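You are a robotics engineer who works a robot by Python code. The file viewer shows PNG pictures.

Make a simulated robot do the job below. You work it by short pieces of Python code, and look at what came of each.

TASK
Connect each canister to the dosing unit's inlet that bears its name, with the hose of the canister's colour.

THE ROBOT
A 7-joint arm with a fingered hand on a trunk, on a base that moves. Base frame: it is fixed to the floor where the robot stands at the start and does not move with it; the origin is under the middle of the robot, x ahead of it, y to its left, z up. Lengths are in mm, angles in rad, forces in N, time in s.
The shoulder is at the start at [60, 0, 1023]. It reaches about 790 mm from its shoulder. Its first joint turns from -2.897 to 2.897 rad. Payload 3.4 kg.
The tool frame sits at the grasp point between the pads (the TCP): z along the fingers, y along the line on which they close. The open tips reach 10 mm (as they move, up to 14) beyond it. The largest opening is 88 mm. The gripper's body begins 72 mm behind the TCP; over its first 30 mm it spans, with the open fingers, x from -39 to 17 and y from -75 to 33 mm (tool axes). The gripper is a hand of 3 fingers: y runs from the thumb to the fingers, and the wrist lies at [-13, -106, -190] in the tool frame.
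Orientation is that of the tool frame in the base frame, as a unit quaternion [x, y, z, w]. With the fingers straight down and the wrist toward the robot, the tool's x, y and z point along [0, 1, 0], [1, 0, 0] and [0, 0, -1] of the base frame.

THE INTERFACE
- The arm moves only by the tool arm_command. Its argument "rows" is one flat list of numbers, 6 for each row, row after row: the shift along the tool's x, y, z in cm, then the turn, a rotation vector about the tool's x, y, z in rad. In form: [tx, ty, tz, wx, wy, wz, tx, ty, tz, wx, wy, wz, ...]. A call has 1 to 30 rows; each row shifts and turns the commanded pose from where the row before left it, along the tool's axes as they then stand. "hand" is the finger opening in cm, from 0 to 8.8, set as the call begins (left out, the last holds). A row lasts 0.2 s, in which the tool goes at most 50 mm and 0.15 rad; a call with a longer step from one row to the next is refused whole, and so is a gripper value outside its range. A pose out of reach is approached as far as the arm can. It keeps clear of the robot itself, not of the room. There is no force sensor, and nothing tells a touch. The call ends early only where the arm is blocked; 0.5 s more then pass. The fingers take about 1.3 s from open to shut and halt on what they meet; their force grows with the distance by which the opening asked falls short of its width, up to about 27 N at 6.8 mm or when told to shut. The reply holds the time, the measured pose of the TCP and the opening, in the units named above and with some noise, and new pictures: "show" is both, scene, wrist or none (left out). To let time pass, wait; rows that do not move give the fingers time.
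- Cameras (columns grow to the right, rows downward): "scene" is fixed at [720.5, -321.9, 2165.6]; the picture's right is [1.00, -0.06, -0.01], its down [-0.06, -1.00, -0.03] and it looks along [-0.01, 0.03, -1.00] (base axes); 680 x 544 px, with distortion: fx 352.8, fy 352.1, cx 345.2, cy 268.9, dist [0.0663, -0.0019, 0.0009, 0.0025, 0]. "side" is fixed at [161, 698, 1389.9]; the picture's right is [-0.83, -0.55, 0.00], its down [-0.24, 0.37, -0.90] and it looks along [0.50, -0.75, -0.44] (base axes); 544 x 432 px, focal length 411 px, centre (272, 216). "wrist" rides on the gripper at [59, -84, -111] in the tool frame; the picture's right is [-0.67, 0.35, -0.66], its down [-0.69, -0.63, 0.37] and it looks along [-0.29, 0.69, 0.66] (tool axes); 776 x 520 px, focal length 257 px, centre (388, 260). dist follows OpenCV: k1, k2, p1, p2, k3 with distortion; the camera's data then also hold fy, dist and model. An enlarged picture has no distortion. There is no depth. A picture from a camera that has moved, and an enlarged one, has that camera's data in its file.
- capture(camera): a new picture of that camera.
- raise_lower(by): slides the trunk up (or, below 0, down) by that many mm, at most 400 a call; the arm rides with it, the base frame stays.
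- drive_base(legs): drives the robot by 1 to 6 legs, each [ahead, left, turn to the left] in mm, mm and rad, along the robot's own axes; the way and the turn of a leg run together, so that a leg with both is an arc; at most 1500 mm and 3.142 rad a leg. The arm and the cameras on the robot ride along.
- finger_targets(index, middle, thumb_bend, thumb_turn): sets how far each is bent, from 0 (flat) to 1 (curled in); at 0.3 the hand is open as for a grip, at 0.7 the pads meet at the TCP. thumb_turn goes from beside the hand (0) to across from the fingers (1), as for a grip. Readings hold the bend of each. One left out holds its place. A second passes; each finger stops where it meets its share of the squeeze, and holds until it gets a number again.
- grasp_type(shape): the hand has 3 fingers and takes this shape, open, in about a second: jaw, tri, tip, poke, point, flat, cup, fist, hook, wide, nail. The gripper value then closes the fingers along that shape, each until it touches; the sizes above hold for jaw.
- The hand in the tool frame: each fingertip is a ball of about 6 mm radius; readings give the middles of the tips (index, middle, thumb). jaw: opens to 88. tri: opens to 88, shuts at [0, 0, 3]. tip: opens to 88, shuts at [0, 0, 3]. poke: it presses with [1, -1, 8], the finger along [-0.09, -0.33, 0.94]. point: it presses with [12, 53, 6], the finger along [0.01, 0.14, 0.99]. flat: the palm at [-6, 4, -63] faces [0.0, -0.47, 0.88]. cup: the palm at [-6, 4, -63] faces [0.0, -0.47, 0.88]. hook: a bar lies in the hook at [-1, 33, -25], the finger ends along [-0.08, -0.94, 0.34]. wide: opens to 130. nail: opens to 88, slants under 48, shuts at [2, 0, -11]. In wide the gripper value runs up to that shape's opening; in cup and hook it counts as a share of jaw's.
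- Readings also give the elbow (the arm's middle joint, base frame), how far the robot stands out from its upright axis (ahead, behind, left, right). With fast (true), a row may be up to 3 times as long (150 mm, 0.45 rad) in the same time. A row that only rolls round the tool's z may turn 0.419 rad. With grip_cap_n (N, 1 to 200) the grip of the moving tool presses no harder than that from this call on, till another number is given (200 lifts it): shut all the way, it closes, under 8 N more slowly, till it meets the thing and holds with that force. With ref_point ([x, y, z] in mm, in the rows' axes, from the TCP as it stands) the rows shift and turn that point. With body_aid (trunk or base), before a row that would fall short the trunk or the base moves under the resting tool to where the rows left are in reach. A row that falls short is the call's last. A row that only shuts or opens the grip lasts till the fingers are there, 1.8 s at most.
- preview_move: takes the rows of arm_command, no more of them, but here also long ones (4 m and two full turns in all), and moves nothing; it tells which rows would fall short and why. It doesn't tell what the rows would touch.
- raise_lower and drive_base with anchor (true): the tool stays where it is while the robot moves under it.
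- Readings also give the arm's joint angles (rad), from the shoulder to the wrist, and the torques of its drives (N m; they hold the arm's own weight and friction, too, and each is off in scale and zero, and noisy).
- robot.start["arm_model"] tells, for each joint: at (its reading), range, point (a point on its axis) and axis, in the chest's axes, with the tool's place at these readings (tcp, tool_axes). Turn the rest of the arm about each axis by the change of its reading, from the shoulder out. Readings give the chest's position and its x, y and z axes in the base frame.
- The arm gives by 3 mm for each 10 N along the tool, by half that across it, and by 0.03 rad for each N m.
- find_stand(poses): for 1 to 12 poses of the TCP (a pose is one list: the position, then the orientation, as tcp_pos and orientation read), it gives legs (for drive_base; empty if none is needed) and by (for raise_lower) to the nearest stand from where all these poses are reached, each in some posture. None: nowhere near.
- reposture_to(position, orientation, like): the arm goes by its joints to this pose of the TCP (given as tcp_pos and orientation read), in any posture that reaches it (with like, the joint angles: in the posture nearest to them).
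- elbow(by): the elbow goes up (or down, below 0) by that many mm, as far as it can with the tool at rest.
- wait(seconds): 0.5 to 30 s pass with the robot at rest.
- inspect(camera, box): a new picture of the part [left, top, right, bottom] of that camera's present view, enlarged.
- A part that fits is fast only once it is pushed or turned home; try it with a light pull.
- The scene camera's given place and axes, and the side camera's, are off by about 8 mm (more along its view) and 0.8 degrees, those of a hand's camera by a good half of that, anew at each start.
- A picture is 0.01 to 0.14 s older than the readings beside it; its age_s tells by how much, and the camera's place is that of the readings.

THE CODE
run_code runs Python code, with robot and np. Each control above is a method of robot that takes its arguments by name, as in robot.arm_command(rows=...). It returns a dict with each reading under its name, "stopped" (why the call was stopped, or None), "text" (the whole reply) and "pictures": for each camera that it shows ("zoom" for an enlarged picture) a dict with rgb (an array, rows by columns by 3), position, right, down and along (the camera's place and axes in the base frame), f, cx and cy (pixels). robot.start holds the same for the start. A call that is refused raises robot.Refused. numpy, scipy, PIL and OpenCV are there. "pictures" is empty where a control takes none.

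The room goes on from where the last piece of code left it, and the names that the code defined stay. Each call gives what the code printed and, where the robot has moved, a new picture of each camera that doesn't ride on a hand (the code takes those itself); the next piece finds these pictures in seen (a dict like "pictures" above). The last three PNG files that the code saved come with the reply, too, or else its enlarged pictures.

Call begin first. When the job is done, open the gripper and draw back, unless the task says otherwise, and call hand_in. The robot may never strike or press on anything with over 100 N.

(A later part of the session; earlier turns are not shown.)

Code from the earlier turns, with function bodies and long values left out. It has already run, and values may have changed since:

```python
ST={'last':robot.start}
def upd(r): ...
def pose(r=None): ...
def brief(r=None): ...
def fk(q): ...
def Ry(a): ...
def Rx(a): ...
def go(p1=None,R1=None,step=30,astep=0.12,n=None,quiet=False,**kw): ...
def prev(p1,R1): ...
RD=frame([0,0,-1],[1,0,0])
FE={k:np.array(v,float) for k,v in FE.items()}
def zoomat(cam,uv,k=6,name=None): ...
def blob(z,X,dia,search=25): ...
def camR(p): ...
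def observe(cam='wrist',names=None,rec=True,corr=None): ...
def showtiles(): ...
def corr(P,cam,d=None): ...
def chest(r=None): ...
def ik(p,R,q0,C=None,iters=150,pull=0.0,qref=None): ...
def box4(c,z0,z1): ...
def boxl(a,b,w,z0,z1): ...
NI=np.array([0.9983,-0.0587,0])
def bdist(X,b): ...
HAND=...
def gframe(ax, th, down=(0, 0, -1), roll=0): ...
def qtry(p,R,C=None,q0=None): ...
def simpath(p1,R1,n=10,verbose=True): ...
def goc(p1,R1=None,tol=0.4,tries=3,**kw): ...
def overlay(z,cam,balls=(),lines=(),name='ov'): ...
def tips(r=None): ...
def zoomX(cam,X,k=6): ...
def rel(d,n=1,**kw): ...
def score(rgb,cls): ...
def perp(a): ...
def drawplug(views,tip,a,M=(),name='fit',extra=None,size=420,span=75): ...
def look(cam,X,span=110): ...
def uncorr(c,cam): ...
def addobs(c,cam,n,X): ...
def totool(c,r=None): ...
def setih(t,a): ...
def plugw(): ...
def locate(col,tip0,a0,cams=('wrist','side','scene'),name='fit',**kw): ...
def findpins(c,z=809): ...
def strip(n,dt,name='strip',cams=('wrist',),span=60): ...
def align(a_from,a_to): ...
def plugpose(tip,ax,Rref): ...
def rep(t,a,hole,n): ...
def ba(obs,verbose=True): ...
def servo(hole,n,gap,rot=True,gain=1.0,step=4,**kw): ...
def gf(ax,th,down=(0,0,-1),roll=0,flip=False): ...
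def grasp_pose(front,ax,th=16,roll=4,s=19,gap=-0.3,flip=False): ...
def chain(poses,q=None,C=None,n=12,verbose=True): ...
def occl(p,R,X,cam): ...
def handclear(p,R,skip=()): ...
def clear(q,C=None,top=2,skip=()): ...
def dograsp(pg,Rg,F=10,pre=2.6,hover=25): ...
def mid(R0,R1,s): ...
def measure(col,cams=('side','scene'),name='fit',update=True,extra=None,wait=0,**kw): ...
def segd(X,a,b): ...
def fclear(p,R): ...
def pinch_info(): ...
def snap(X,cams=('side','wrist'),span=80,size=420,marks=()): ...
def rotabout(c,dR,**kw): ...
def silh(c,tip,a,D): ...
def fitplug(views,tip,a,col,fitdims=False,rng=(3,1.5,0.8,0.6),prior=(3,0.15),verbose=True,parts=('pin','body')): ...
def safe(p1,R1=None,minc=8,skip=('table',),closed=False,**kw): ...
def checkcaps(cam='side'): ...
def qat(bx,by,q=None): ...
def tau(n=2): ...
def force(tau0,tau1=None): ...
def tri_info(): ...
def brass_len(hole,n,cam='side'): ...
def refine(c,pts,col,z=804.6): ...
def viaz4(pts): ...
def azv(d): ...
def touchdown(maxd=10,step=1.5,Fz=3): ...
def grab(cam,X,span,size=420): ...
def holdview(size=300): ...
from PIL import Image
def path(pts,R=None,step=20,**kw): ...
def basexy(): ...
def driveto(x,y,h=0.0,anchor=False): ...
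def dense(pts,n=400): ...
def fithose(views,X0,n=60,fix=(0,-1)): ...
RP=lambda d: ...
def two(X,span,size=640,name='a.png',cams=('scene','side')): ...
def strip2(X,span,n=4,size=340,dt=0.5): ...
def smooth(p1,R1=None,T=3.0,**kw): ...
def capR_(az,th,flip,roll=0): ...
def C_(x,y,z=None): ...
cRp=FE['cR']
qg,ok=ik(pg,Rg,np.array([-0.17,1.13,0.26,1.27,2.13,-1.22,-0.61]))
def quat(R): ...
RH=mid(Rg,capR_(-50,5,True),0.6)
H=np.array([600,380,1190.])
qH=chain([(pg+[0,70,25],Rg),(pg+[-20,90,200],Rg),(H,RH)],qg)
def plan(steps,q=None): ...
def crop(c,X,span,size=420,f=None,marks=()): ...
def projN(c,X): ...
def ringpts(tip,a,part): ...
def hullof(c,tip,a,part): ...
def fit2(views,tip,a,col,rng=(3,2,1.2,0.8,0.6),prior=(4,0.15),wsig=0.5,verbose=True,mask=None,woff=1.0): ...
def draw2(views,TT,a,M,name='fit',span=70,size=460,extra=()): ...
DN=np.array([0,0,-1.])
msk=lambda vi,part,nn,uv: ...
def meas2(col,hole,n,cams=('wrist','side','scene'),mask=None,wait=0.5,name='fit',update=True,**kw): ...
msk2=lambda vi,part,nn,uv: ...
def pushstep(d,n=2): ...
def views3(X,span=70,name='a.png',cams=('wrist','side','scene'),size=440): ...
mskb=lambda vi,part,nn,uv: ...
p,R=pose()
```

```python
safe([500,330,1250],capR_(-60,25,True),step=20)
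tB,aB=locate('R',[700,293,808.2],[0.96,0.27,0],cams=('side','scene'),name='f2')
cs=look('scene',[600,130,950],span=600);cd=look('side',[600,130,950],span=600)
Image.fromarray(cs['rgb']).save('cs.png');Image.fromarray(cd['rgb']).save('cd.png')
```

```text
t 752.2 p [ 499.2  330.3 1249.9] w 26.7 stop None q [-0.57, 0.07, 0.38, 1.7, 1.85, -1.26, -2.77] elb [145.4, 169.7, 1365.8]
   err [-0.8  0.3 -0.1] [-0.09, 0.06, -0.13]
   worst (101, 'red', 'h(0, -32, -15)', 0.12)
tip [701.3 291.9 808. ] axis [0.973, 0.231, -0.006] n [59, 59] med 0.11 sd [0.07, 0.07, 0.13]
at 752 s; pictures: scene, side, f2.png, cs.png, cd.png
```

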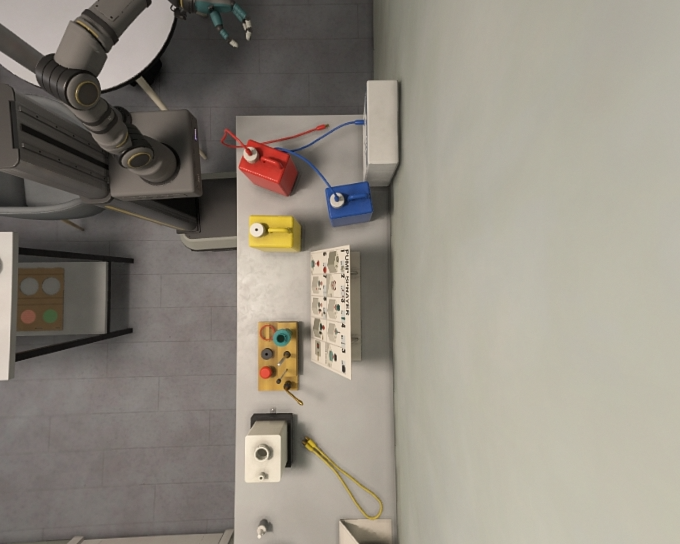

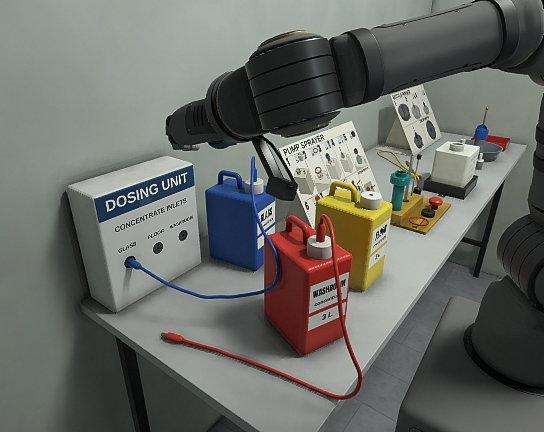

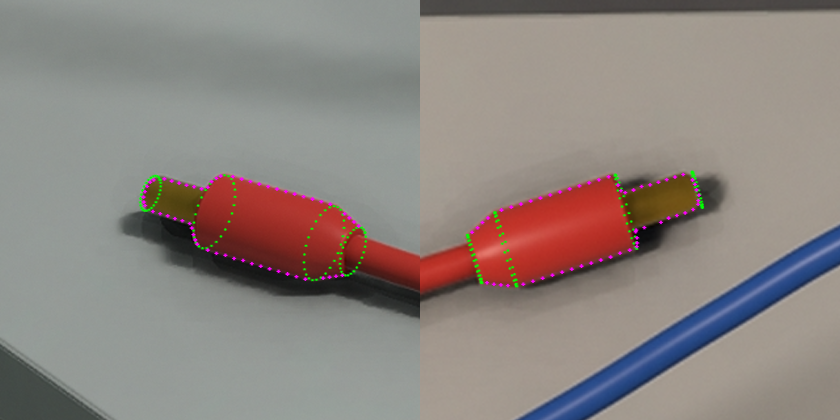

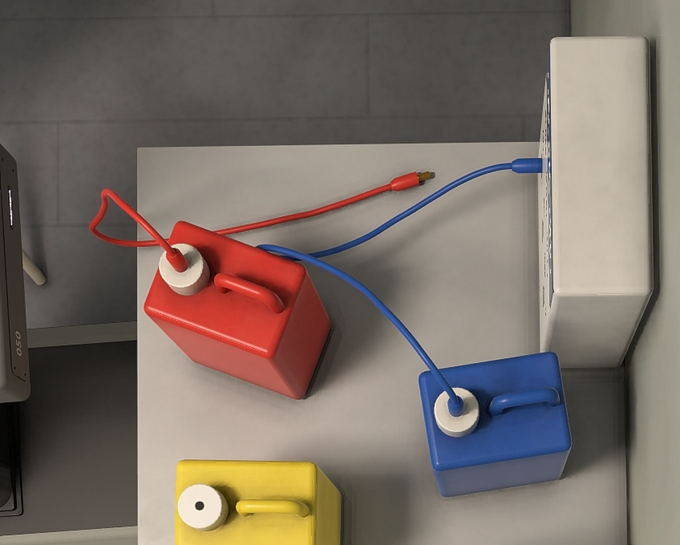

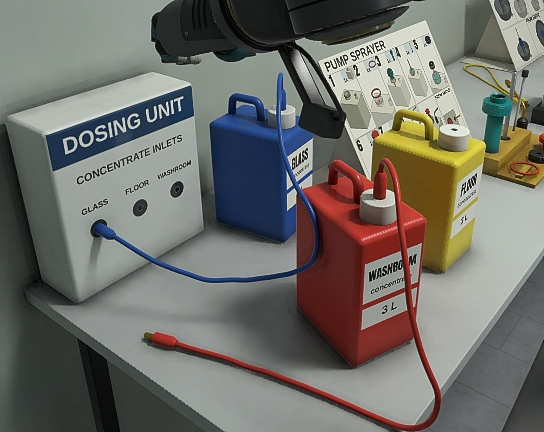

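```python
ps=[(514,165),(485,170),(450,184),(410,211),(370,235),(335,252),(310,256),(285,252),(262,247),(275,248),(300,256),(335,272),(370,297),(400,328),(425,363),(445,392),(455,406)]
pd_=[(113,237),(140,252),(175,271),(205,279),(250,277),(285,274),(308,266),(317,250),(316,220),(303,195),(290,170),(283,140),(281,105),(281,76),(283,90),(282,100)]
X0=[(797,249,910),(730,235,895),(670,200,880),(610,170,885),(555,155,910),(525,145,965),(555,125,1020),(605,90,1055),(655,35,1095),(695,-20,1100),(716,-50,1061)]
BL=fithose([(cs,ps),(cd,pd_)],X0);print(np.round(BL[::4]).astype(int).tolist())
ps=[(176,256),(160,238),(135,213),(115,195),(105,191),(104,205),(96,220),(93,229),(105,240),(135,244),(160,241),(220,232),(270,221),(310,212),(350,198),(391,186)]
pd_=[(380,174),(383,161),(393,175),(401,215),(406,265),(412,315),(425,360),(436,395),(432,420),(410,428),(370,415),(320,393),(270,373),(220,358),(177,345)]
X0=[(444.3,119.6,1061),(420,140,1085),(385,165,1030),(350,185,950),(315,195,880),(305,205,830),(360,215,812),(435,228,806),(510,243,805),(580,260,805),tuple(tB-50*aB)]
RDH=fithose([(cs,ps),(cd,pd_)],X0);print(np.round(RDH[::4]).astype(int).tolist())
HOSES={'blueHose':BL,'redHose':RDH[:25]}
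def armpts(q,C=None):
    cp,cR=C or chest();t,R,P,A=fk(q);pts=[];rs=[];nm=[]
    for c,r in HAND: pts.append(t+R@np.array(c,float));rs.append(r);nm.append('h%s'%(c,))
    for a,b,r,n in [(P[1],P[3],55,'upper'),(P[3]-25*A[3],P[3]+25*A[3],48,'elbow'),(P[3],P[4],48,'fore'),(P[4],P[5],37,'fore'),(P[5]-17*A[5],P[5]+17*A[5],36,'wrist')]:
        for s in np.linspace(0,1,8): pts.append(a+(b-a)*s);rs.append(r);nm.append(n)
    return np.array(pts)@cR.T+cp,np.array(rs),nm
def hoseclear(q,C=None):
    X,rs,nm=armpts(q,C);o=[]
    for n,H in HOSES.items():
        D=np.linalg.norm(X[:,None]-H[None],axis=2)-rs[:,None]-4;i,j=np.unravel_index(D.argmin(),D.shape);o.append((n,int(D[i,j]),nm[i],H[j].round().astype(int).tolist()))
    return o
pg,Rg=grasp_pose(tB-16*aB,aB,th=16,roll=3,s=18.5)
iW=FE['iW']
def inletpose(hole,gap,roll,th=16,s=18.5):
    R=gf(NI,th,roll=roll);return hole-NI*(gap+16+s)-R@[0,0,3.2],R
for b in [(118,100),(118,160),(175,0)]:
  for seed in ([-0.3,0.8,0.3,1.3,-1.5,0.8,0],[0.3,0.8,-0.5,1.3,-1.0,0.8,-0.3],[-0.6,0.9,-0.6,1.3,-0.6,0.8,-0.8]):
    q,ok=ik(pg,Rg,np.array(seed,float),C_(*b));print(b,ok,q.round(2).tolist(),clear(q,C_(*b),2,skip=('table',)),hoseclear(q,C_(*b)))
for roll in (-15,-25,-32):
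  for gap in (10,-16):
    p,R=inletpose(iW,gap,roll);q,ok=ik(p,R,np.array([0.,0.8,0.2,1.0,-1.5,0.8,0]),C_(175,0));print(roll,gap,ok,q.round(2).tolist(),clear(q,C_(175,0),2),hoseclear(q,C_(175,0)),[occl(p,R,iW,c) for c in ('side','scene')])
```

```text
rms 1.099340502279045 len 712.9802819153305
[[797, 249, 910], [746, 245, 900], [698, 232, 881], [651, 208, 870], [603, 182, 879], [554, 171, 896], [519, 169, 922], [513, 155, 965], [536, 139, 998], [571, 121, 1017], [601, 98, 1037], [627, 70, 1069], [652, 38, 1097], [676, 2, 1102], [699, -31, 1085]]
rms 0.7375063742001305 len 682.1341000786493
[[444, 120, 1061], [438, 124, 1079], [418, 134, 1057], [397, 148, 1017], [383, 165, 976], [366, 181, 936], [340, 199, 899], [311, 219, 862], [315, 230, 827], [356, 233, 805], [410, 238, 806], [464, 243, 808], [515, 250, 807], [565, 261, 807], [615, 273, 808]]
(118, 100) True [0.58, 1.62, 1.26, 1.33, -0.86, 0.78, -1.52] [(-28, 'redH', 'fore'), (-5, 'red', 'fore')] [('blueHose', -29, 'fore', [587, 110, 1026]), ('redHose', 60, 'fore', [444, 120, 1061])]
(118, 100) True [0.38, 1.28, 0.79, 1.33, -0.0, 0.64, -1.99] [(0, 'redH', 'fore'), (13, 'red', 'fore')] [('blueHose', -21, 'fore', [594, 104, 1031]), ('redHose', 48, 'fore', [443, 121, 1076])]
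(118, 100) True [0.31, 1.23, 0.68, 1.33, 0.19, 0.64, -2.11] [(9, 'redH', 'fore'), (17, 'red', 'fore')] [('blueHose', -15, 'fore', [594, 104, 1031]), ('redHose', 46, 'fore', [443, 121, 1076])]
(118, 160) True [0.73, 1.63, 1.27, 1.36, -0.84, 0.86, -1.62] [(-43, 'redH', 'fore'), (-12, 'red', 'fore')] [('blueHose', -32, 'fore', [587, 110, 1026]), ('redHose', 37, 'fore', [444, 120, 1061])]
(118, 160) True [0.51, 1.28, 0.79, 1.36, -0.01, 0.71, -2.08] [(4, 'redH', 'fore'), (12, 'red', 'fore')] [('blueHose', -16, 'fore', [587, 110, 1026]), ('redHose', 31, 'fore', [443, 121, 1076])]
(118, 160) True [0.45, 1.22, 0.67, 1.36, 0.18, 0.71, -2.19] [(14, 'redH', 'fore'), (17, 'red', 'fore')] [('blueHose', -9, 'fore', [587, 110, 1026]), ('redHose', 33, 'fore', [441, 122, 1079])]
(175, 0) True [0.42, 1.53, 1.18, 1.52, -0.98, 0.54, -1.17] [(5, 'yelH', 'elbow'), (14, 'capY', 'elbow')] [('blueHose', -20, 'fore', [608, 91, 1044]), ('redHose', 119, 'upper', [441, 122, 1079])]
(175, 0) True [0.21, 1.22, 0.8, 1.52, -0.01, 0.38, -1.81] [(22, 'redH', 'fore'), (27, 'red', 'h(63, -94, -120)')] [('blueHose', -24, 'fore', [608, 91, 1044]), ('redHose', 105, 'upper', [441, 122, 1079])]
(175, 0) True [0.16, 1.18, 0.72, 1.52, 0.18, 0.39, -1.95] [(23, 'redH', 'fore'), (27, 'red', 'h(63, -94, -120)')] [('blueHose', -20, 'fore', [608, 91, 1044]), ('redHose', 102, 'upper', [441, 122, 1079])]
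-15 10 True [0.46, 1.08, 0.95, 1.29, -0.61, 0.8, -1.25] [(23, 'blue', 'h(63, -94, -120)'), (28, 'unit', 'h(-13, -52, -119)')] [('blueHose', 1, 'fore', [670, 11, 1103]), ('redHose', 144, 'upper', [438, 124, 1079])] [-1, 25]
-15 -16 True [0.39, 1.17, 0.95, 1.1, -0.62, 0.88, -1.3] [(2, 'unit', 'h(-13, -52, -119)'), (20, 'blue', 'h(63, -94, -120)')] [('blueHose', 4, 'fore', [670, 11, 1103]), ('redHose', 131, 'upper', [441, 122, 1079])] [3, 2]
-25 10 True [0.31, 1.03, 0.82, 1.24, -0.67, 0.86, -1.15] [(28, 'unit', 'h(-13, -52, -119)'), (46, 'blue', 'h(63, -94, -120)')] [('blueHose', 21, 'fore', [658, 29, 1101]), ('redHose', 131, 'upper', [441, 122, 1079])] [-8, 36]
-25 -16 True [0.24, 1.13, 0.83, 1.04, -0.69, 0.95, -1.21] [(2, 'unit', 'h(-13, -52, -119)'), (43, 'blue', 'h(63, -94, -120)')] [('blueHose', 19, 'fore', [664, 20, 1103]), ('redHose', 117, 'upper', [441, 122, 1079])] [4, 14]
-32 10 True [0.2, 1.02, 0.74, 1.19, -0.73, 0.93, -1.09] [(28, 'unit', 'h(-13, -52, -119)'), (62, 'blue', 'h(63, -94, -120)')] [('blueHose', 27, 'h(63, -94, -120)', [627, 70, 1069]), ('redHose', 121, 'upper', [441, 122, 1079])] [-4, 38]
-32 -16 True [0.15, 1.13, 0.75, 0.98, -0.74, 1.01, -1.16] [(2, 'unit', 'h(-13, -52, -119)'), (59, 'blue', 'h(63, -94, -120)')] [('blueHose', 27, 'fore', [658, 29, 1101]), ('redHose', 104, 'upper', [441, 122, 1079])] [5, 13]
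at 752 s; pictures: none, as the robot has not moved
```

```python
def nullscan(p,R,q,C,n=40,d=0.08,sgn=1):
    out=[];prevv=None
    for i in range(n):
        t,Rr,P,A=fk(q);J=np.array([np.r_[np.cross(A[k],t-P[k])/200,A[k]] for k in range(7)]).T
        v=np.linalg.svd(J)[2][-1]
        if prevv is None: v=v*sgn*np.sign(v[2])
        elif v@prevv<0: v=-v
        prevv=v;q,ok=ik(p,R,q+d*v,C)
        if not ok: break
        out.append(q.copy())
    return out
for b in [(118,100),(118,170)]:
    C=C_(*b);q,ok=ik(pg,Rg,np.array([-0.6,0.9,-0.6,1.3,-0.6,0.8,-0.8]),C)
    for q_ in nullscan(pg,Rg,q,C,n=45,sgn=-1)[::5]:
        print(b,q_.round(2).tolist(),(C[0]+fk(q_)[2][3]).round(),clear(q_,C,2,skip=('table',)),[(h[0],h[1],h[2]) for h in hoseclear(q_,C)])
```

```text
(118, 100) [0.29, 1.21, 0.64, 1.33, 0.25, 0.65, -2.14] [ 429.   46. 1174.] [(12, 'redH', 'fore'), (18, 'red', 'fore')] [('blueHose', -13, 'fore'), ('redHose', 46, 'fore')]
(118, 100) [0.18, 1.15, 0.45, 1.33, 0.53, 0.69, -2.3] [ 430.   71. 1188.] [(23, 'redH', 'fore'), (24, 'red', 'fore')] [('blueHose', -7, 'h(63, -94, -120)'), ('redHose', 45, 'fore')]
(118, 100) [0.04, 1.1, 0.24, 1.33, 0.8, 0.76, -2.43] [ 428.   99. 1197.] [(27, 'red', 'h(63, -94, -120)'), (35, 'redH', 'fore')] [('blueHose', -7, 'h(63, -94, -120)'), ('redHose', 45, 'fore')]
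(118, 100) [-0.12, 1.08, 0.01, 1.33, 1.04, 0.86, -2.54] [ 425.  130. 1201.] [(27, 'red', 'h(63, -94, -120)'), (47, 'redH', 'fore')] [('blueHose', -7, 'h(63, -94, -120)'), ('redHose', 47, 'fore')]
(118, 100) [-0.29, 1.1, -0.23, 1.33, 1.27, 0.97, -2.6] [ 420.  163. 1198.] [(27, 'red', 'h(63, -94, -120)'), (58, 'redH', 'fore')] [('blueHose', -7, 'h(63, -94, -120)'), ('redHose', 51, 'fore')]
(118, 100) [-0.46, 1.16, -0.49, 1.33, 1.49, 1.11, -2.63] [ 413.  196. 1186.] [(27, 'red', 'h(63, -94, -120)'), (68, 'redH', 'fore')] [('blueHose', -7, 'h(63, -94, -120)'), ('redHose', 57, 'fore')]
(118, 100) [-0.61, 1.26, -0.73, 1.33, 1.7, 1.25, -2.63] [ 404.  227. 1166.] [(27, 'red', 'h(63, -94, -120)'), (77, 'redH', 'fore')] [('blueHose', -7, 'h(63, -94, -120)'), ('redHose', 65, 'fore')]
(118, 100) [-0.73, 1.39, -0.97, 1.33, 1.91, 1.4, -2.59] [ 393.  252. 1136.] [(27, 'red', 'h(63, -94, -120)'), (75, 'capR', 'fore')] [('blueHose', -7, 'h(63, -94, -120)'), ('redHose', 73, 'fore')]
(118, 100) [-0.82, 1.56, -1.19, 1.33, 2.14, 1.55, -2.52] [ 382.  269. 1100.] [(27, 'red', 'h(63, -94, -120)'), (73, 'capR', 'fore')] [('blueHose', -7, 'h(63, -94, -120)'), ('redHose', 73, 'upper')]
(118, 170) [0.44, 1.2, 0.64, 1.36, 0.23, 0.73, -2.24] [ 418.   80. 1178.] [(18, 'redH', 'fore'), (19, 'red', 'fore')] [('blueHose', -7, 'h(63, -94, -120)'), ('redHose', 31, 'fore')]
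(118, 170) [0.32, 1.13, 0.44, 1.36, 0.51, 0.78, -2.39] [ 422.  106. 1192.] [(25, 'red', 'fore'), (32, 'redH', 'fore')] [('blueHose', -7, 'h(63, -94, -120)'), ('redHose', 37, 'fore')]
(118, 170) [0.17, 1.09, 0.22, 1.36, 0.77, 0.85, -2.52] [ 424.  135. 1201.] [(27, 'red', 'h(63, -94, -120)'), (45, 'redH', 'fore')] [('blueHose', -7, 'h(63, -94, -120)'), ('redHose', 46, 'fore')]
(118, 170) [0.01, 1.07, -0.01, 1.36, 1.01, 0.94, -2.62] [ 426.  167. 1204.] [(27, 'red', 'h(63, -94, -120)'), (58, 'redH', 'fore')] [('blueHose', -7, 'h(63, -94, -120)'), ('redHose', 57, 'fore')]
(118, 170) [-0.16, 1.09, -0.26, 1.36, 1.23, 1.06, -2.69] [ 425.  201. 1200.] [(27, 'red', 'h(63, -94, -120)'), (70, 'redH', 'fore')] [('blueHose', -7, 'h(63, -94, -120)'), ('redHose', 69, 'fore')]
(118, 170) [-0.33, 1.15, -0.51, 1.36, 1.44, 1.19, -2.73] [ 423.  235. 1187.] [(27, 'red', 'h(63, -94, -120)'), (80, 'redH', 'fore')] [('blueHose', -7, 'h(63, -94, -120)'), ('redHose', 82, 'fore')]
(118, 170) [-0.48, 1.26, -0.75, 1.36, 1.65, 1.34, -2.73] [ 418.  267. 1166.] [(27, 'red', 'h(63, -94, -120)'), (85, 'redH', 'wrist')] [('blueHose', -7, 'h(63, -94, -120)'), ('redHose', 94, 'fore')]
(118, 170) [-0.6, 1.4, -0.99, 1.36, 1.87, 1.5, -2.7] [ 411.  294. 1136.] [(27, 'red', 'h(63, -94, -120)'), (85, 'redH', 'wrist')] [('blueHose', -7, 'h(63, -94, -120)'), ('redHose', 101, 'upper')]
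(118, 170) [-0.69, 1.56, -1.2, 1.36, 2.1, 1.64, -2.64] [ 402.  311. 1098.] [(27, 'red', 'h(63, -94, -120)'), (85, 'redH', 'wrist')] [('blueHose', -7, 'h(63, -94, -120)'), ('redHose', 100, 'upper')]
at 752 s; pictures: none, as the robot has not moved
```

```python
safe([470,330,1330],None,step=25)
driveto(112,135)
qg,ok=ik(pg,Rg,np.array([-0.2,1.09,-0.24,1.35,1.25,1.02,-2.65]))
H=np.array([600,330,1200.]);RH=mid(Rg,RD,0.35)
qH=chain([(pg+[0,10,120],Rg),(H,RH)],qg)
def jpath(q1,n=10):
    q0=np.array(ST['last']['joint angles']);cp,cR=chest()
    for s in np.linspace(0,1,n+1):
        q=q0+(q1-q0)*s;t,R,_,_=fk(q);print(round(s,1),(cR@t+cp).round(),clear(q,top=1),min(h[1] for h in hoseclear(q)))
jpath(qH)
```

```text
Traceback (most recent call last):
  File "code160", line 1, in <module>
    safe([470,330,1330],None,step=25)
    ~~~~^^^^^^^^^^^^^^^^^^^^^^^^^^^^^
  File "code72", line 7, in safe
    if not ok: raise RuntimeError('ik fails at %.2f %s'%(s,q.round(2).tolist()))
               ^^^^^^^^^^^^^^^^^^^^^^^^^^^^^^^^^^^^^^^^^^^^^^^^^^^^^^^^^^^^^^^^^
RuntimeError: ik fails at 1.00 [-0.6, 0.01, 0.41, 1.51, 1.93, -1.39, -2.98]
at 752 s; pictures: none, as the robot has not moved
```

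```python
driveto(112,135)
qg,ok=ik(pg,Rg,np.array([-0.2,1.09,-0.24,1.35,1.25,1.02,-2.65]))
H=np.array([600,330,1200.]);RH=mid(Rg,RD,0.35)
qH=chain([(pg+[0,10,120],Rg),(H,RH)],qg)
def jpath(q1,n=10):
    q0=np.array(ST['last']['joint angles']);cp,cR=chest()
    for s in np.linspace(0,1,n+1):
        q=q0+(q1-q0)*s;t,R,_,_=fk(q);print(round(s,1),(cR@t+cp).round(),clear(q,top=1),min(h[1] for h in hoseclear(q)))
jpath(qH)
```

```text
[62.59506870081928, 4.962597539566877, 0.001] -> [109.6 131.6   0. ] None
t 753.4 p [ 561.5  334.1 1249.3] w 26.7 stop None q [-0.57, 0.07, 0.38, 1.7, 1.85, -1.26, -2.77] elb [205.2, 173.5, 1365.3]
[-0.29, 0.83, -0.31, 1.39, 1.13, 1.13, -2.43] fail 0 minj6 1.03 maxstep 0.03 worst (23, 'table', 'h(0, -32, -15)', 0.08) end [(39, 'red', 'h(63, -94, -120)'), (80, 'redH', 'h(63, -94, -120)')]
[-0.69, 0.11, -0.49, 1.55, 0.66, 0.99, -1.23] fail 0 minj6 0.98 maxstep 0.13 worst (51, 'red', 'h(63, -94, -120)', 0.08) end [(201, 'red', 'upper'), (209, 'capR', 'upper')]
0.0 [ 564.  336. 1249.] [(201, 'red', 'upper')] 185
0.1 [ 606.  355. 1267.] [(201, 'red', 'upper')] 185
0.2 [ 638.  374. 1285.] [(201, 'red', 'upper')] 185
0.3 [ 661.  392. 1300.] [(201, 'red', 'upper')] 185
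0.4 [ 674.  408. 1307.] [(201, 'red', 'upper')] 185
0.5 [ 678.  419. 1305.] [(201, 'red', 'upper')] 185
0.6 [ 674.  423. 1294.] [(201, 'red', 'upper')] 185
0.7 [ 665.  416. 1274.] [(201, 'red', 'upper')] 185
0.8 [ 649.  398. 1249.] [(201, 'red', 'upper')] 185
0.9 [ 627.  369. 1223.] [(201, 'red', 'upper')] 185
1.0 [ 600.  330. 1200.] [(201, 'red', 'upper')] 185
at 753 s; pictures: scene, side
```

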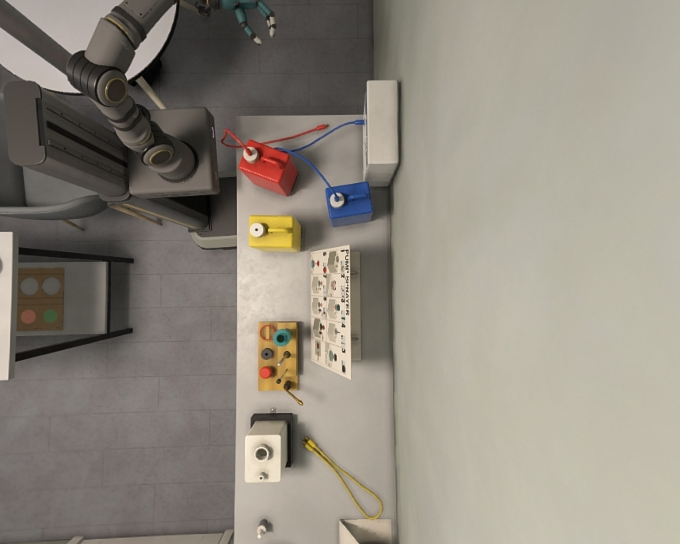

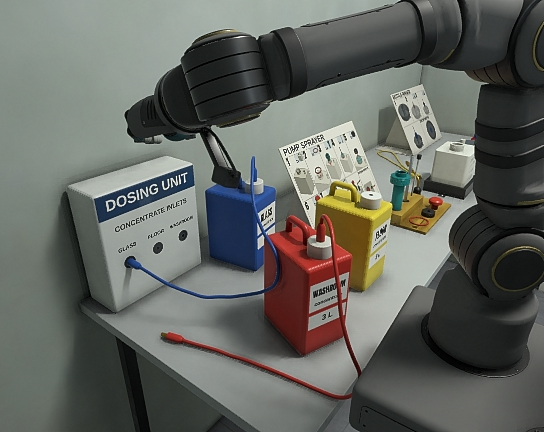

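```python
r=upd(robot.reposture_to(position=[float(x) for x in H],orientation=quat(RH),like=[float(x) for x in qH]));brief()
def st(): q=ST['last']['joint angles'];print('   ',clear(q,skip=('table',)),[(h[0],h[1],h[2]) for h in hoseclear(q)])
safe(pg+[10,55,200],Rg,step=20);st()
safe(pg+[5,50,80],Rg,step=15);st()
safe(pg+[0,0,30],Rg,step=10);st()
t1,a1=locate('R',tB,aB,cams=('wrist','side','scene'),name='f1')
two([600,200,920],420)
```

```text
t 756.4 p [ 599.2  330.5 1199.7] w 26.1 stop None q [-0.67, 0.11, -0.47, 1.55, 0.66, 0.99, -1.23] elb [228.1, 160.5, 1366.4]
t 759.8 p [ 675.6  337.5 1011.9] w 26.1 stop None q [-0.33, 0.75, -0.27, 1.23, 1.0, 1.19, -2.15] elb [366.1, 191.4, 1279.8]
   err [-1.3 -1.   1.1] [-0.14, 0.12, 0.16]
   worst (121, 'red', 'h(63, -94, -120)', 1.0)
    [(122, 'red', 'h(63, -94, -120)'), (128, 'unit', 'h(-13, -52, -119)')] [('blueHose', 105, 'h(63, -94, -120)'), ('redHose', 143, 'upper')]
t 762.0 p [672.1 335.3 889.8] w 26.1 stop None q [-0.29, 0.96, -0.21, 1.3, 1.12, 1.02, -2.39] elb [395.4, 196.9, 1235.9]
   err [ 0.2  1.8 -1. ] [-0.14, 0.24, 0.05]
   worst (74, 'red', 'h(63, -94, -120)', 1.0)
    [(77, 'red', 'h(63, -94, -120)'), (122, 'redH', 'fore')] [('blueHose', 58, 'h(0, -44, -35)'), ('redHose', 103, 'fore')]
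t 764.0 p [667.8 283.2 841. ] w 26.1 stop None q [-0.2, 1.04, -0.22, 1.32, 1.17, 1.03, -2.56] elb [410.1, 174.3, 1213.1]
   err [ 0.9 -0.3  0.2] [-0.14, 0.24, 0.05]
   worst (27, 'red', 'h(63, -94, -120)', 1.0)
    [(28, 'red', 'h(63, -94, -120)'), (69, 'redH', 'fore')] [('blueHose', 1, 'h(0, -44, -35)'), ('redHose', 68, 'fore')]
tip [701.3 291.9 808.6] axis [0.966, 0.256, 0.044] n [14, 35, 19] med 0.09 sd [0.11, 0.08, 0.13]
at 764 s; pictures: scene, side, f1.png, a.png
```

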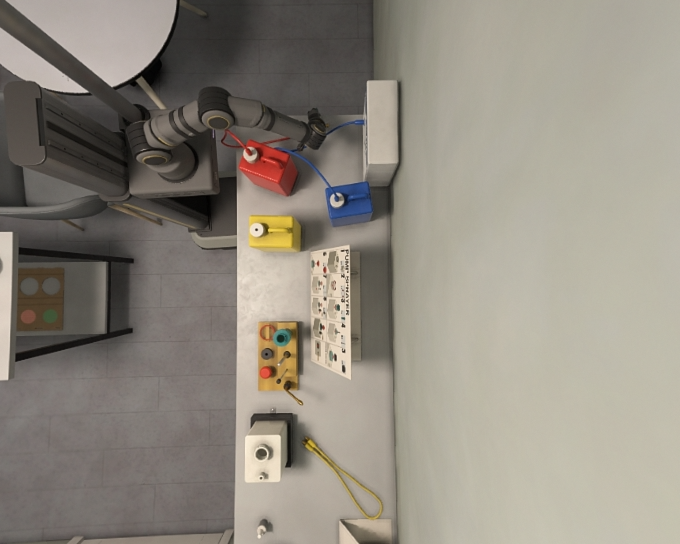

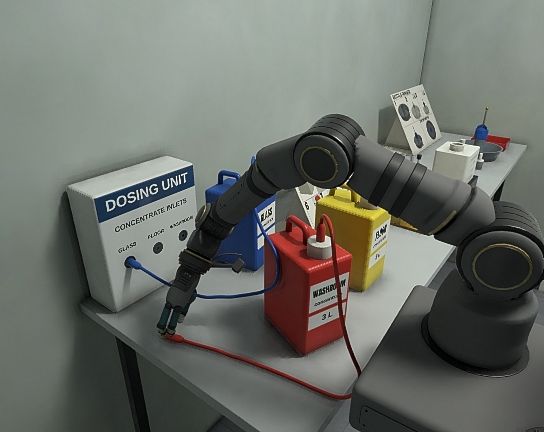

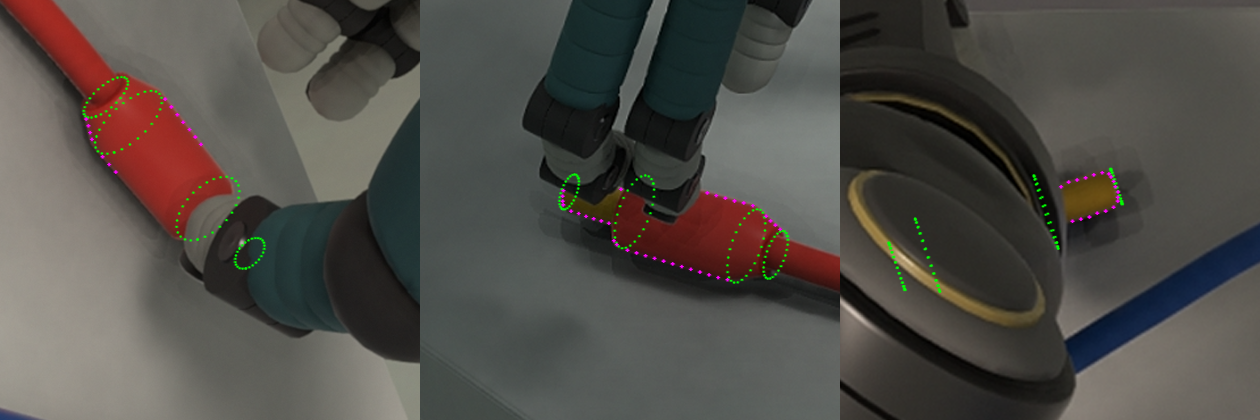

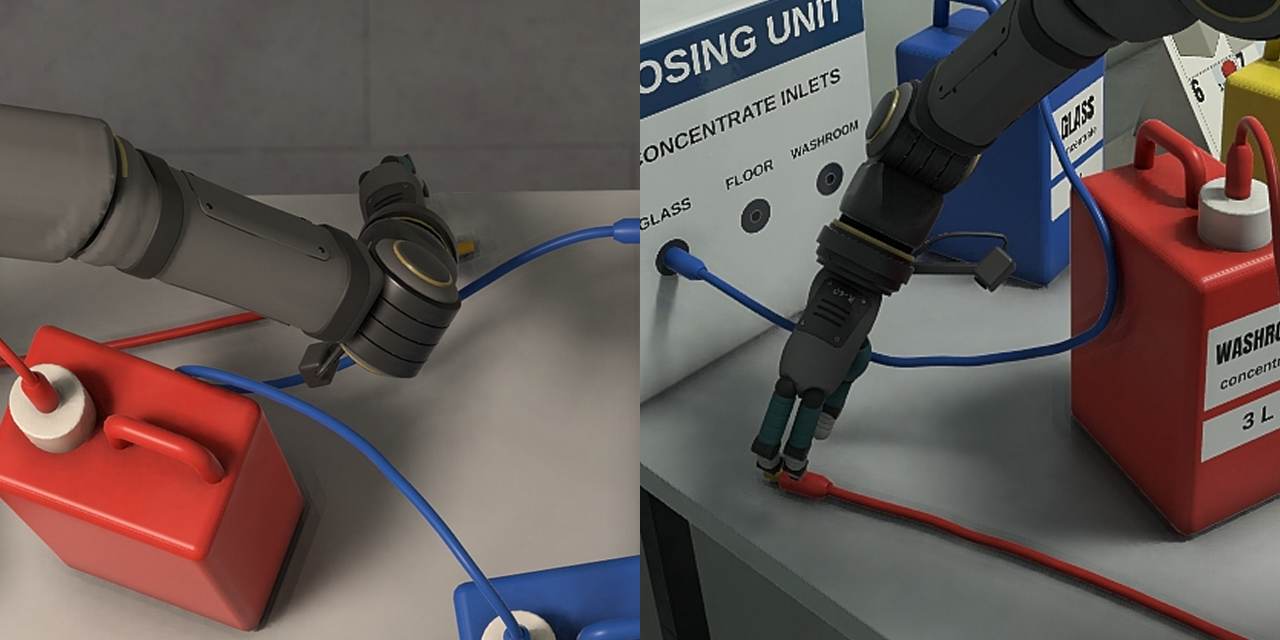

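```python
goc(pg+[0,0,4],Rg,step=6,tol=0.7,tries=1);st()
print([x.round(1) for x in tips()])
t0=touchdown(maxd=10,step=1.5,Fz=3)
Image.fromarray(np.hstack([snap(pg,cams=(c,),span=80,marks=tips()) for c in ('wrist','side')])).save('a.png')
p,R=pose();print('plug front in tool',R.T@(tB-16*aB-p),[( (tB-16*aB-x)@aB).round(1) for x in tips()])
```

```text
t 766.6 p [666.3 284.  813.6] w 26.1 stop None q [-0.18, 1.11, -0.19, 1.29, 1.18, 1.0, -2.6] elb [412.6, 172.3, 1197.2]
   err [-0.6  0.5 -1.2] [-0.11, 0.13, -0.06] [(15, 'table', 'h(0, -32, -15)'), (27, 'red', 'h(63, -94, -120)')]
    [(27, 'red', 'h(63, -94, -120)'), (62, 'redH', 'fore')] [('blueHose', -4, 'h(63, -94, -120)'), ('redHose', 54, 'fore')]
[array([656. , 300.6, 810. ]), array([670.6, 304.1, 813.6]), array([671.3, 265. , 809.8])]
touch [666.2 284.3 812.3] [ 0.6  1.5 -6.2] [808.3, 812.2, 808.6]
plug front in tool [-18.   -0.9   9.4] [np.float64(25.9), np.float64(11.2), np.float64(19.4)]
at 771 s; pictures: scene, side, a.png
```

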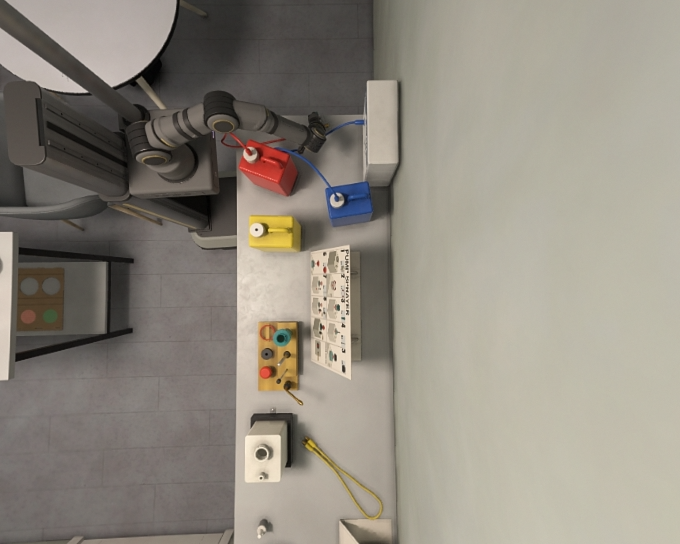

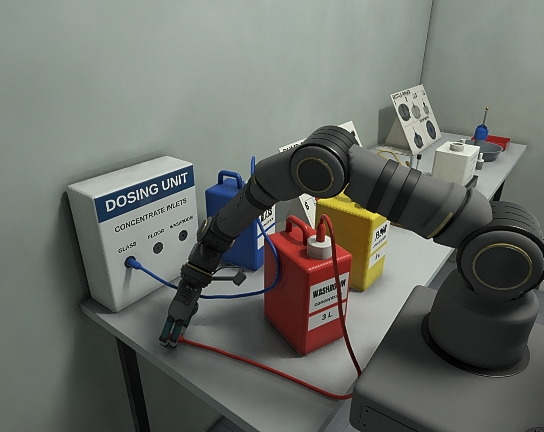

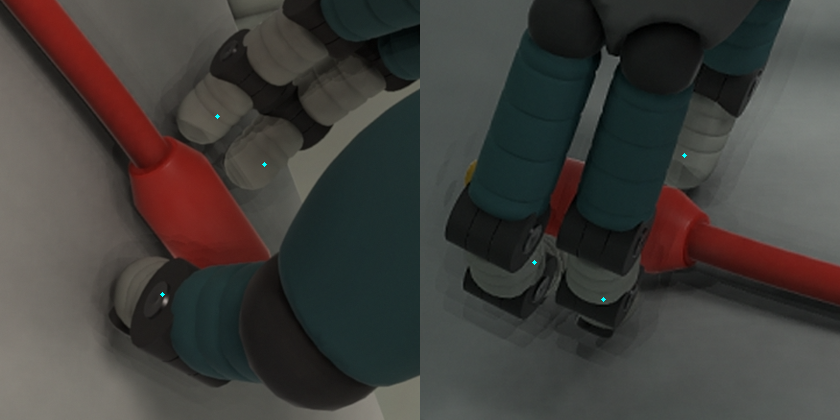

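```python
rel(aB*0.8,n=1)
r=upd(robot.arm_command(rows=[0]*12,hand=0,grip_cap_n=6));print(r['width'],r['fingertips'],[x.round(1) for x in tips()])
r=upd(robot.arm_command(rows=[0]*12,hand=0,grip_cap_n=12));print(r['width'],r['fingertips'],[x.round(1) for x in tips()])
setih(tB,aB)
rel([0,0,8],n=3);rel([0,5,14],n=3)
t,a,V=meas2('R',None,None,woff=2,wait=1,rng=(4,3,2,1.2,0.8,0.6));tri_info()
```

```text
12.4 [[6.8, 12.6, 2.5], [-7.5, 11.1, 3.2], [-0.5, -14.5, 3.2]] [array([657.1, 295.6, 808.4]), array([671.1, 297.2, 811.5]), array([670.4, 270.9, 808.1])]
11.4 [[7.1, 11.1, 3.3], [-7.0, 9.3, 3.5], [0.5, -13.4, 1.4]] [array([657.5, 294.1, 807.4]), array([671.2, 295.3, 811. ]), array([668.9, 271.4, 809.7])]
tip [701.4 296.6 825.9] axis [0.98, 0.196, -0.045] n [38, 21, 30] med 0.36 sd [0.13, 0.15, 0.27] [0.4, 0.5] woff [-1.76, 1.74]
in hand [-32.8  -1.2  15.4] [-0.949, -0.039, 0.314] w 11.3
(s 26.1 beyond 1.0) (s 11.3 beyond -3.6) (s 19.5 beyond -2.8) theta 18.3 yaw -2.2 w 11.3
at 777 s; pictures: scene, side, fit.png
```

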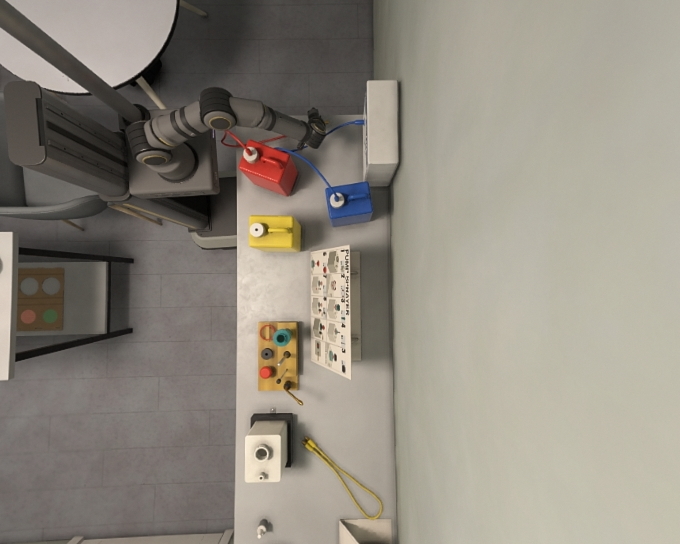

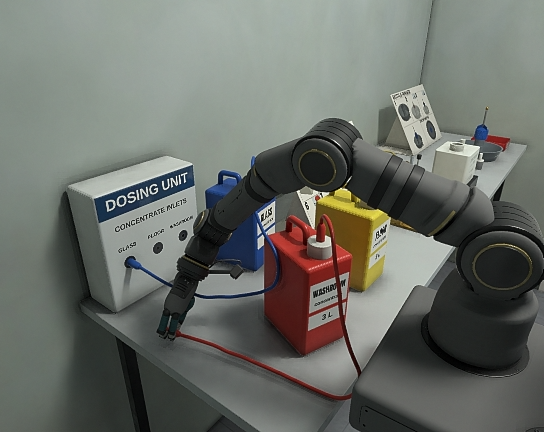

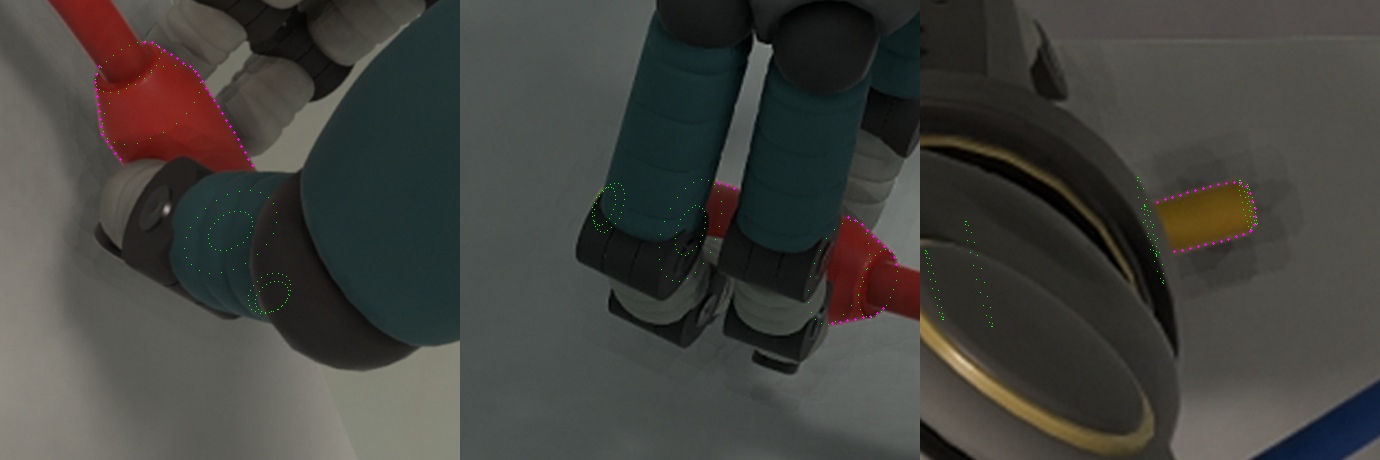

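```python
rel([0,-3,-14],n=3)
for Fg in (16,20):
    r=upd(robot.arm_command(rows=[0]*12,hand=0,grip_cap_n=Fg));print(r['width'],r['fingertips'])
    t,a,V=meas2('R',None,None,woff=2,wait=1.5,rng=(4,3,2,1.2,0.8,0.6));tri_info()
```

```text
11.3 [[8.3, 11.5, 3.8], [-7.4, 9.3, 3.3], [1.2, -12.0, 2.1]]
tip [702.  294.2 813. ] axis [0.979, 0.201, -0.033] n [32, 24, 30] med 0.49 sd [0.11, 0.15, 0.23] [0.4, 0.4] woff [-0.58, 0.3]
in hand [-32.4  -2.4  13.1] [-0.952, -0.033, 0.303] w 11.2
(s 26.0 beyond 3.5) (s 11.3 beyond -2.5) (s 19.0 beyond -0.3) theta 17.6 yaw -1.9 w 11.2
9.6 [[8.1, 11.0, 4.2], [-7.5, 11.3, 2.5], [0.1, -13.3, 2.2]]
tip [701.9 294.9 812.8] axis [0.977, 0.212, -0.029] n [29, 26, 30] med 0.30 sd [0.09, 0.13, 0.2] [0.3, 0.4] woff [-0.51, 0.31]
in hand [-32.4  -1.7  13.2] [-0.954, -0.021, 0.3] w 9.5
(s 25.6 beyond 3.5) (s 11.2 beyond -2.8) (s 18.0 beyond -0.8) theta 17.4 yaw -1.2 w 9.5
at 782 s; pictures: scene, side, fit.png
```

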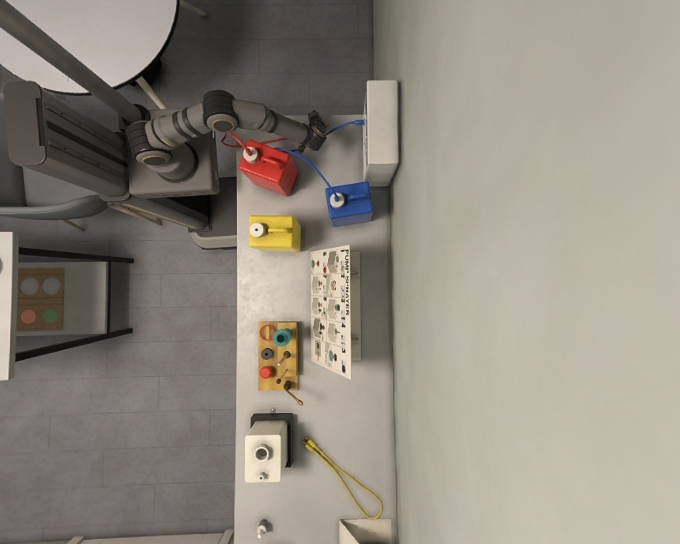

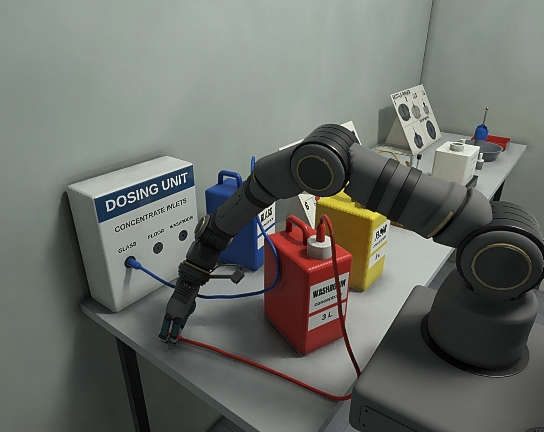

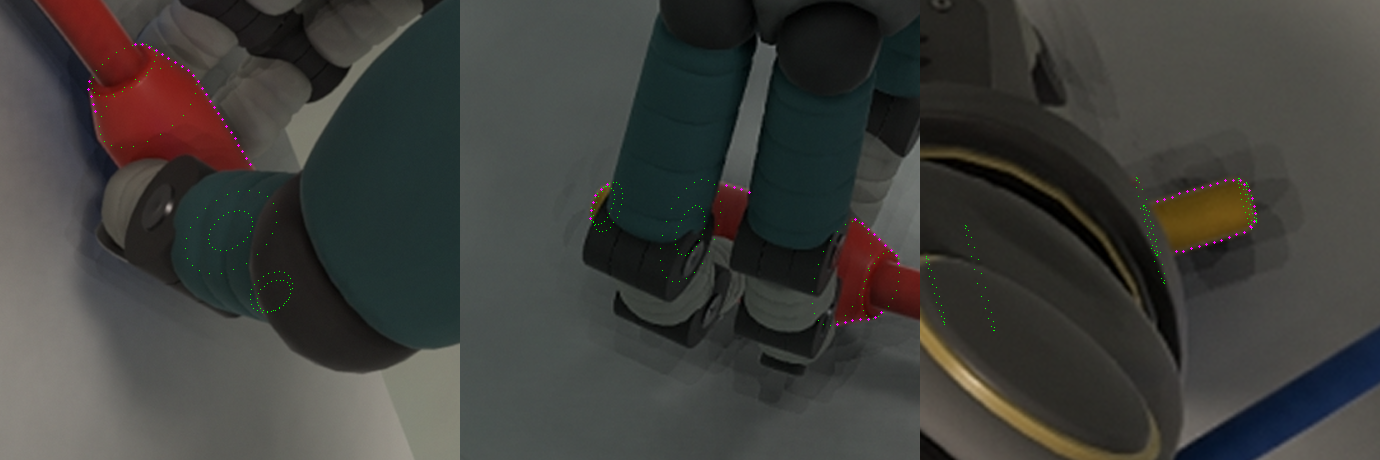

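```python
upd(robot.arm_command(rows=[0]*6,hand=0,grip_cap_n=17))
p,R=pose()
RI=gf(NI,17.4,roll=-25)
pI,RI=plugpose(iW-NI*25,NI,RI)
print(pI,handclear(pI,RI))
STEPS=[(p+[15,25,60],R),([710,300,975],mid(R,RI,0.5)),('b',118,40),([740,220,985],RI),('b',118,0),('b',175,0),([760,130,960],RI),(pI,RI),(pI+NI*41,RI)]
q=plan(STEPS);print(hoseclear(q,C_(175,0)))
```

```text
[761.9 103.1 912.3] [(44, 'unit', 11), (46, 'blue', 14)]
[-0.25, 1.01, -0.21, 1.24, 1.12, 1.05, -2.42] fail 0 minj6 1.00 maxstep 0.01 worst (23, 'table', 'h(0, -32, -15)', 0.08) end [(61, 'red', 'h(63, -94, -120)'), (79, 'table', 'h(0, -32, -15)')]
[-0.42, 0.86, -0.42, 1.12, 0.88, 1.09, -2.0] fail 0 minj6 1.04 maxstep 0.04 worst (62, 'red', 'h(63, -94, -120)', 0.08) end [(101, 'unit', 'h(-13, -52, -119)'), (116, 'red', 'h(63, -94, -120)')]
base (118, 40) [-0.57, 0.95, -0.42, 0.98, 0.85, 1.05, -1.78] fail 0 maxj4 1.11 [(101, 'unit', 'h(-13, -52, -119)'), (116, 'red', 'h(63, -94, -120)')]
[-0.56, 1.01, -0.58, 0.86, 0.7, 1.12, -1.63] fail 0 minj6 1.05 maxstep 0.01 worst (76, 'unit', 'h(-10, 32, -15)', 1.0) end [(76, 'unit', 'h(-10, 32, -15)'), (118, 'red', 'h(63, -94, -120)')]
base (118, 0) [-0.58, 1.1, -0.58, 0.68, 0.69, 1.17, -1.51] fail 0 maxj4 0.84 [(76, 'unit', 'h(-10, 32, -15)'), (118, 'capR', 'upper')]
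base (175, 0) [-0.78, 0.82, -0.61, 1.21, 0.66, 0.97, -1.6] fail 0 maxj4 1.21 [(76, 'unit', 'h(-10, 32, -15)'), (118, 'red', 'h(63, -94, -120)')]
[-0.6, 0.81, -0.58, 1.31, 0.72, 0.93, -1.84] fail 0 minj6 0.93 maxstep 0.02 worst (48, 'unit', 'h(-13, -52, -119)', 1.0) end [(48, 'unit', 'h(-13, -52, -119)'), (88, 'blue', 'h(0, -44, -35)')]
[-0.53, 0.87, -0.53, 1.36, 0.78, 0.83, -1.96] fail 0 minj6 0.83 maxstep 0.01 worst (44, 'unit', 'h(-13, -52, -119)', 0.92) end [(44, 'unit', 'h(-13, -52, -119)'), (46, 'blue', 'h(63, -94, -120)')]
[-0.44, 1.03, -0.53, 1.06, 0.77, 0.95, -1.89] fail 0 minj6 0.84 maxstep 0.03 worst (3, 'unit', 'h(-13, -52, -119)', 1.0) end [(3, 'unit', 'h(-13, -52, -119)'), (40, 'blue', 'h(63, -94, -120)')]
[('blueHose', 42, 'fore', [652, 38, 1097]), ('redHose', 72, 'upper', [438, 124, 1079])]
at 783 s; pictures: scene, side
```

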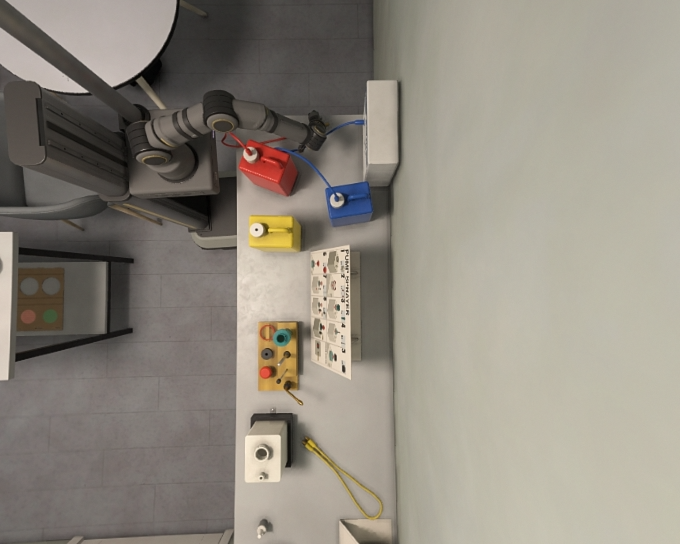

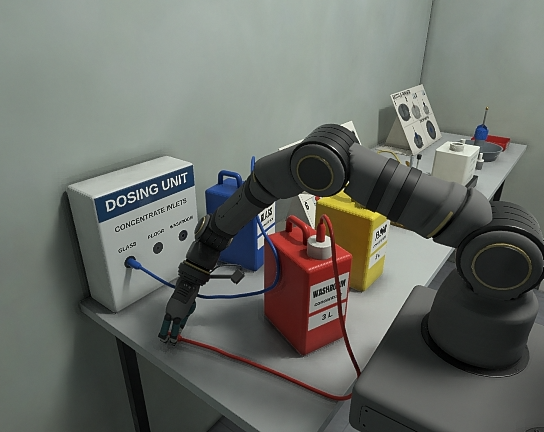

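```python
go(STEPS[0][0],STEPS[0][1],step=10)
safe([700,290,975],STEPS[1][1],step=12,astep=0.06);st()
driveto(116,50,anchor=True)
safe([730,200,980],RI,step=10,astep=0.06);st()
driveto(120,-2,anchor=True)
t,a,V=meas2('R',None,None,woff=2,wait=0.5,rng=(4,3,2,1.2,0.8,0.6));tri_info()
two([580,180,920],560)
```

```text
t 784.4 p [680.6 310.7 877.1] w 9.5 stop None q [-0.26, 1.01, -0.23, 1.25, 1.13, 1.06, -2.43] elb [403.6, 186.4, 1223.5]
   err [-2.1 -2.6  0.3] [-0.13, -0.02, 0.1]
t 786.6 p [701.1 291.6 974.8] w 9.5 stop None q [-0.42, 0.82, -0.41, 1.2, 0.87, 1.06, -2.02] elb [370.4, 207.0, 1267.0]
   err [ 1.1  1.6 -0.2] [0.03, 0.07, -0.57]
   worst (59, 'red', 'h(63, -94, -120)', 0.17)
    [(108, 'red', 'h(63, -94, -120)'), (108, 'unit', 'h(-13, -52, -119)')] [('blueHose', 90, 'h(63, -94, -120)'), ('redHose', 139, 'upper')]
[6.3367871088043115, -81.61283679138772, -0.002] -> [116.   54.7  -0. ] None
t 789.0 p [700.5 292.5 976.1] w 9.5 stop None q [-0.56, 0.88, -0.42, 1.09, 0.86, 1.03, -1.84] elb [370.8, 157.8, 1254.2]
t 791.5 p [729.5 199.6 980.9] w 9.7 stop None q [-0.53, 0.92, -0.55, 1.03, 0.68, 1.05, -1.73] elb [377.5, 151.9, 1247.4]
   err [-0.5 -0.4  0.9] [-0.03, 0.12, -0.21]
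   worst (84, 'unit', 'h(-13, -52, -119)', 1.0)
    [(84, 'unit', 'h(-13, -52, -119)'), (102, 'red', 'h(63, -94, -120)')] [('blueHose', 62, 'h(63, -94, -120)'), ('redHose', 113, 'upper')]
[4.0567979905335, -56.795971600669034, 0.001] -> [120.   -1.6  -0. ] None
t 793.3 p [728.5 199.7 980.3] w 9.9 stop None q [-0.6, 0.98, -0.54, 0.9, 0.65, 1.08, -1.58] elb [383.5, 110.8, 1232.6]
tip [762.9 194.2 975.1] axis [0.995, -0.095, -0.039] n [37, 38, 69] med 0.26 sd [0.08, 0.09, 0.17] [0.2, 0.3] woff [-0.57, -0.32]
in hand [-31.1  -1.2  16. ] [-0.938, -0.035, 0.344] w 9.9
(s 25.2 beyond 2.2) (s 11.3 beyond -4.5) (s 19.8 beyond -2.1) theta 20.1 yaw -2.0 w 9.9
at 794 s; pictures: scene, side, fit.png, a.png
```

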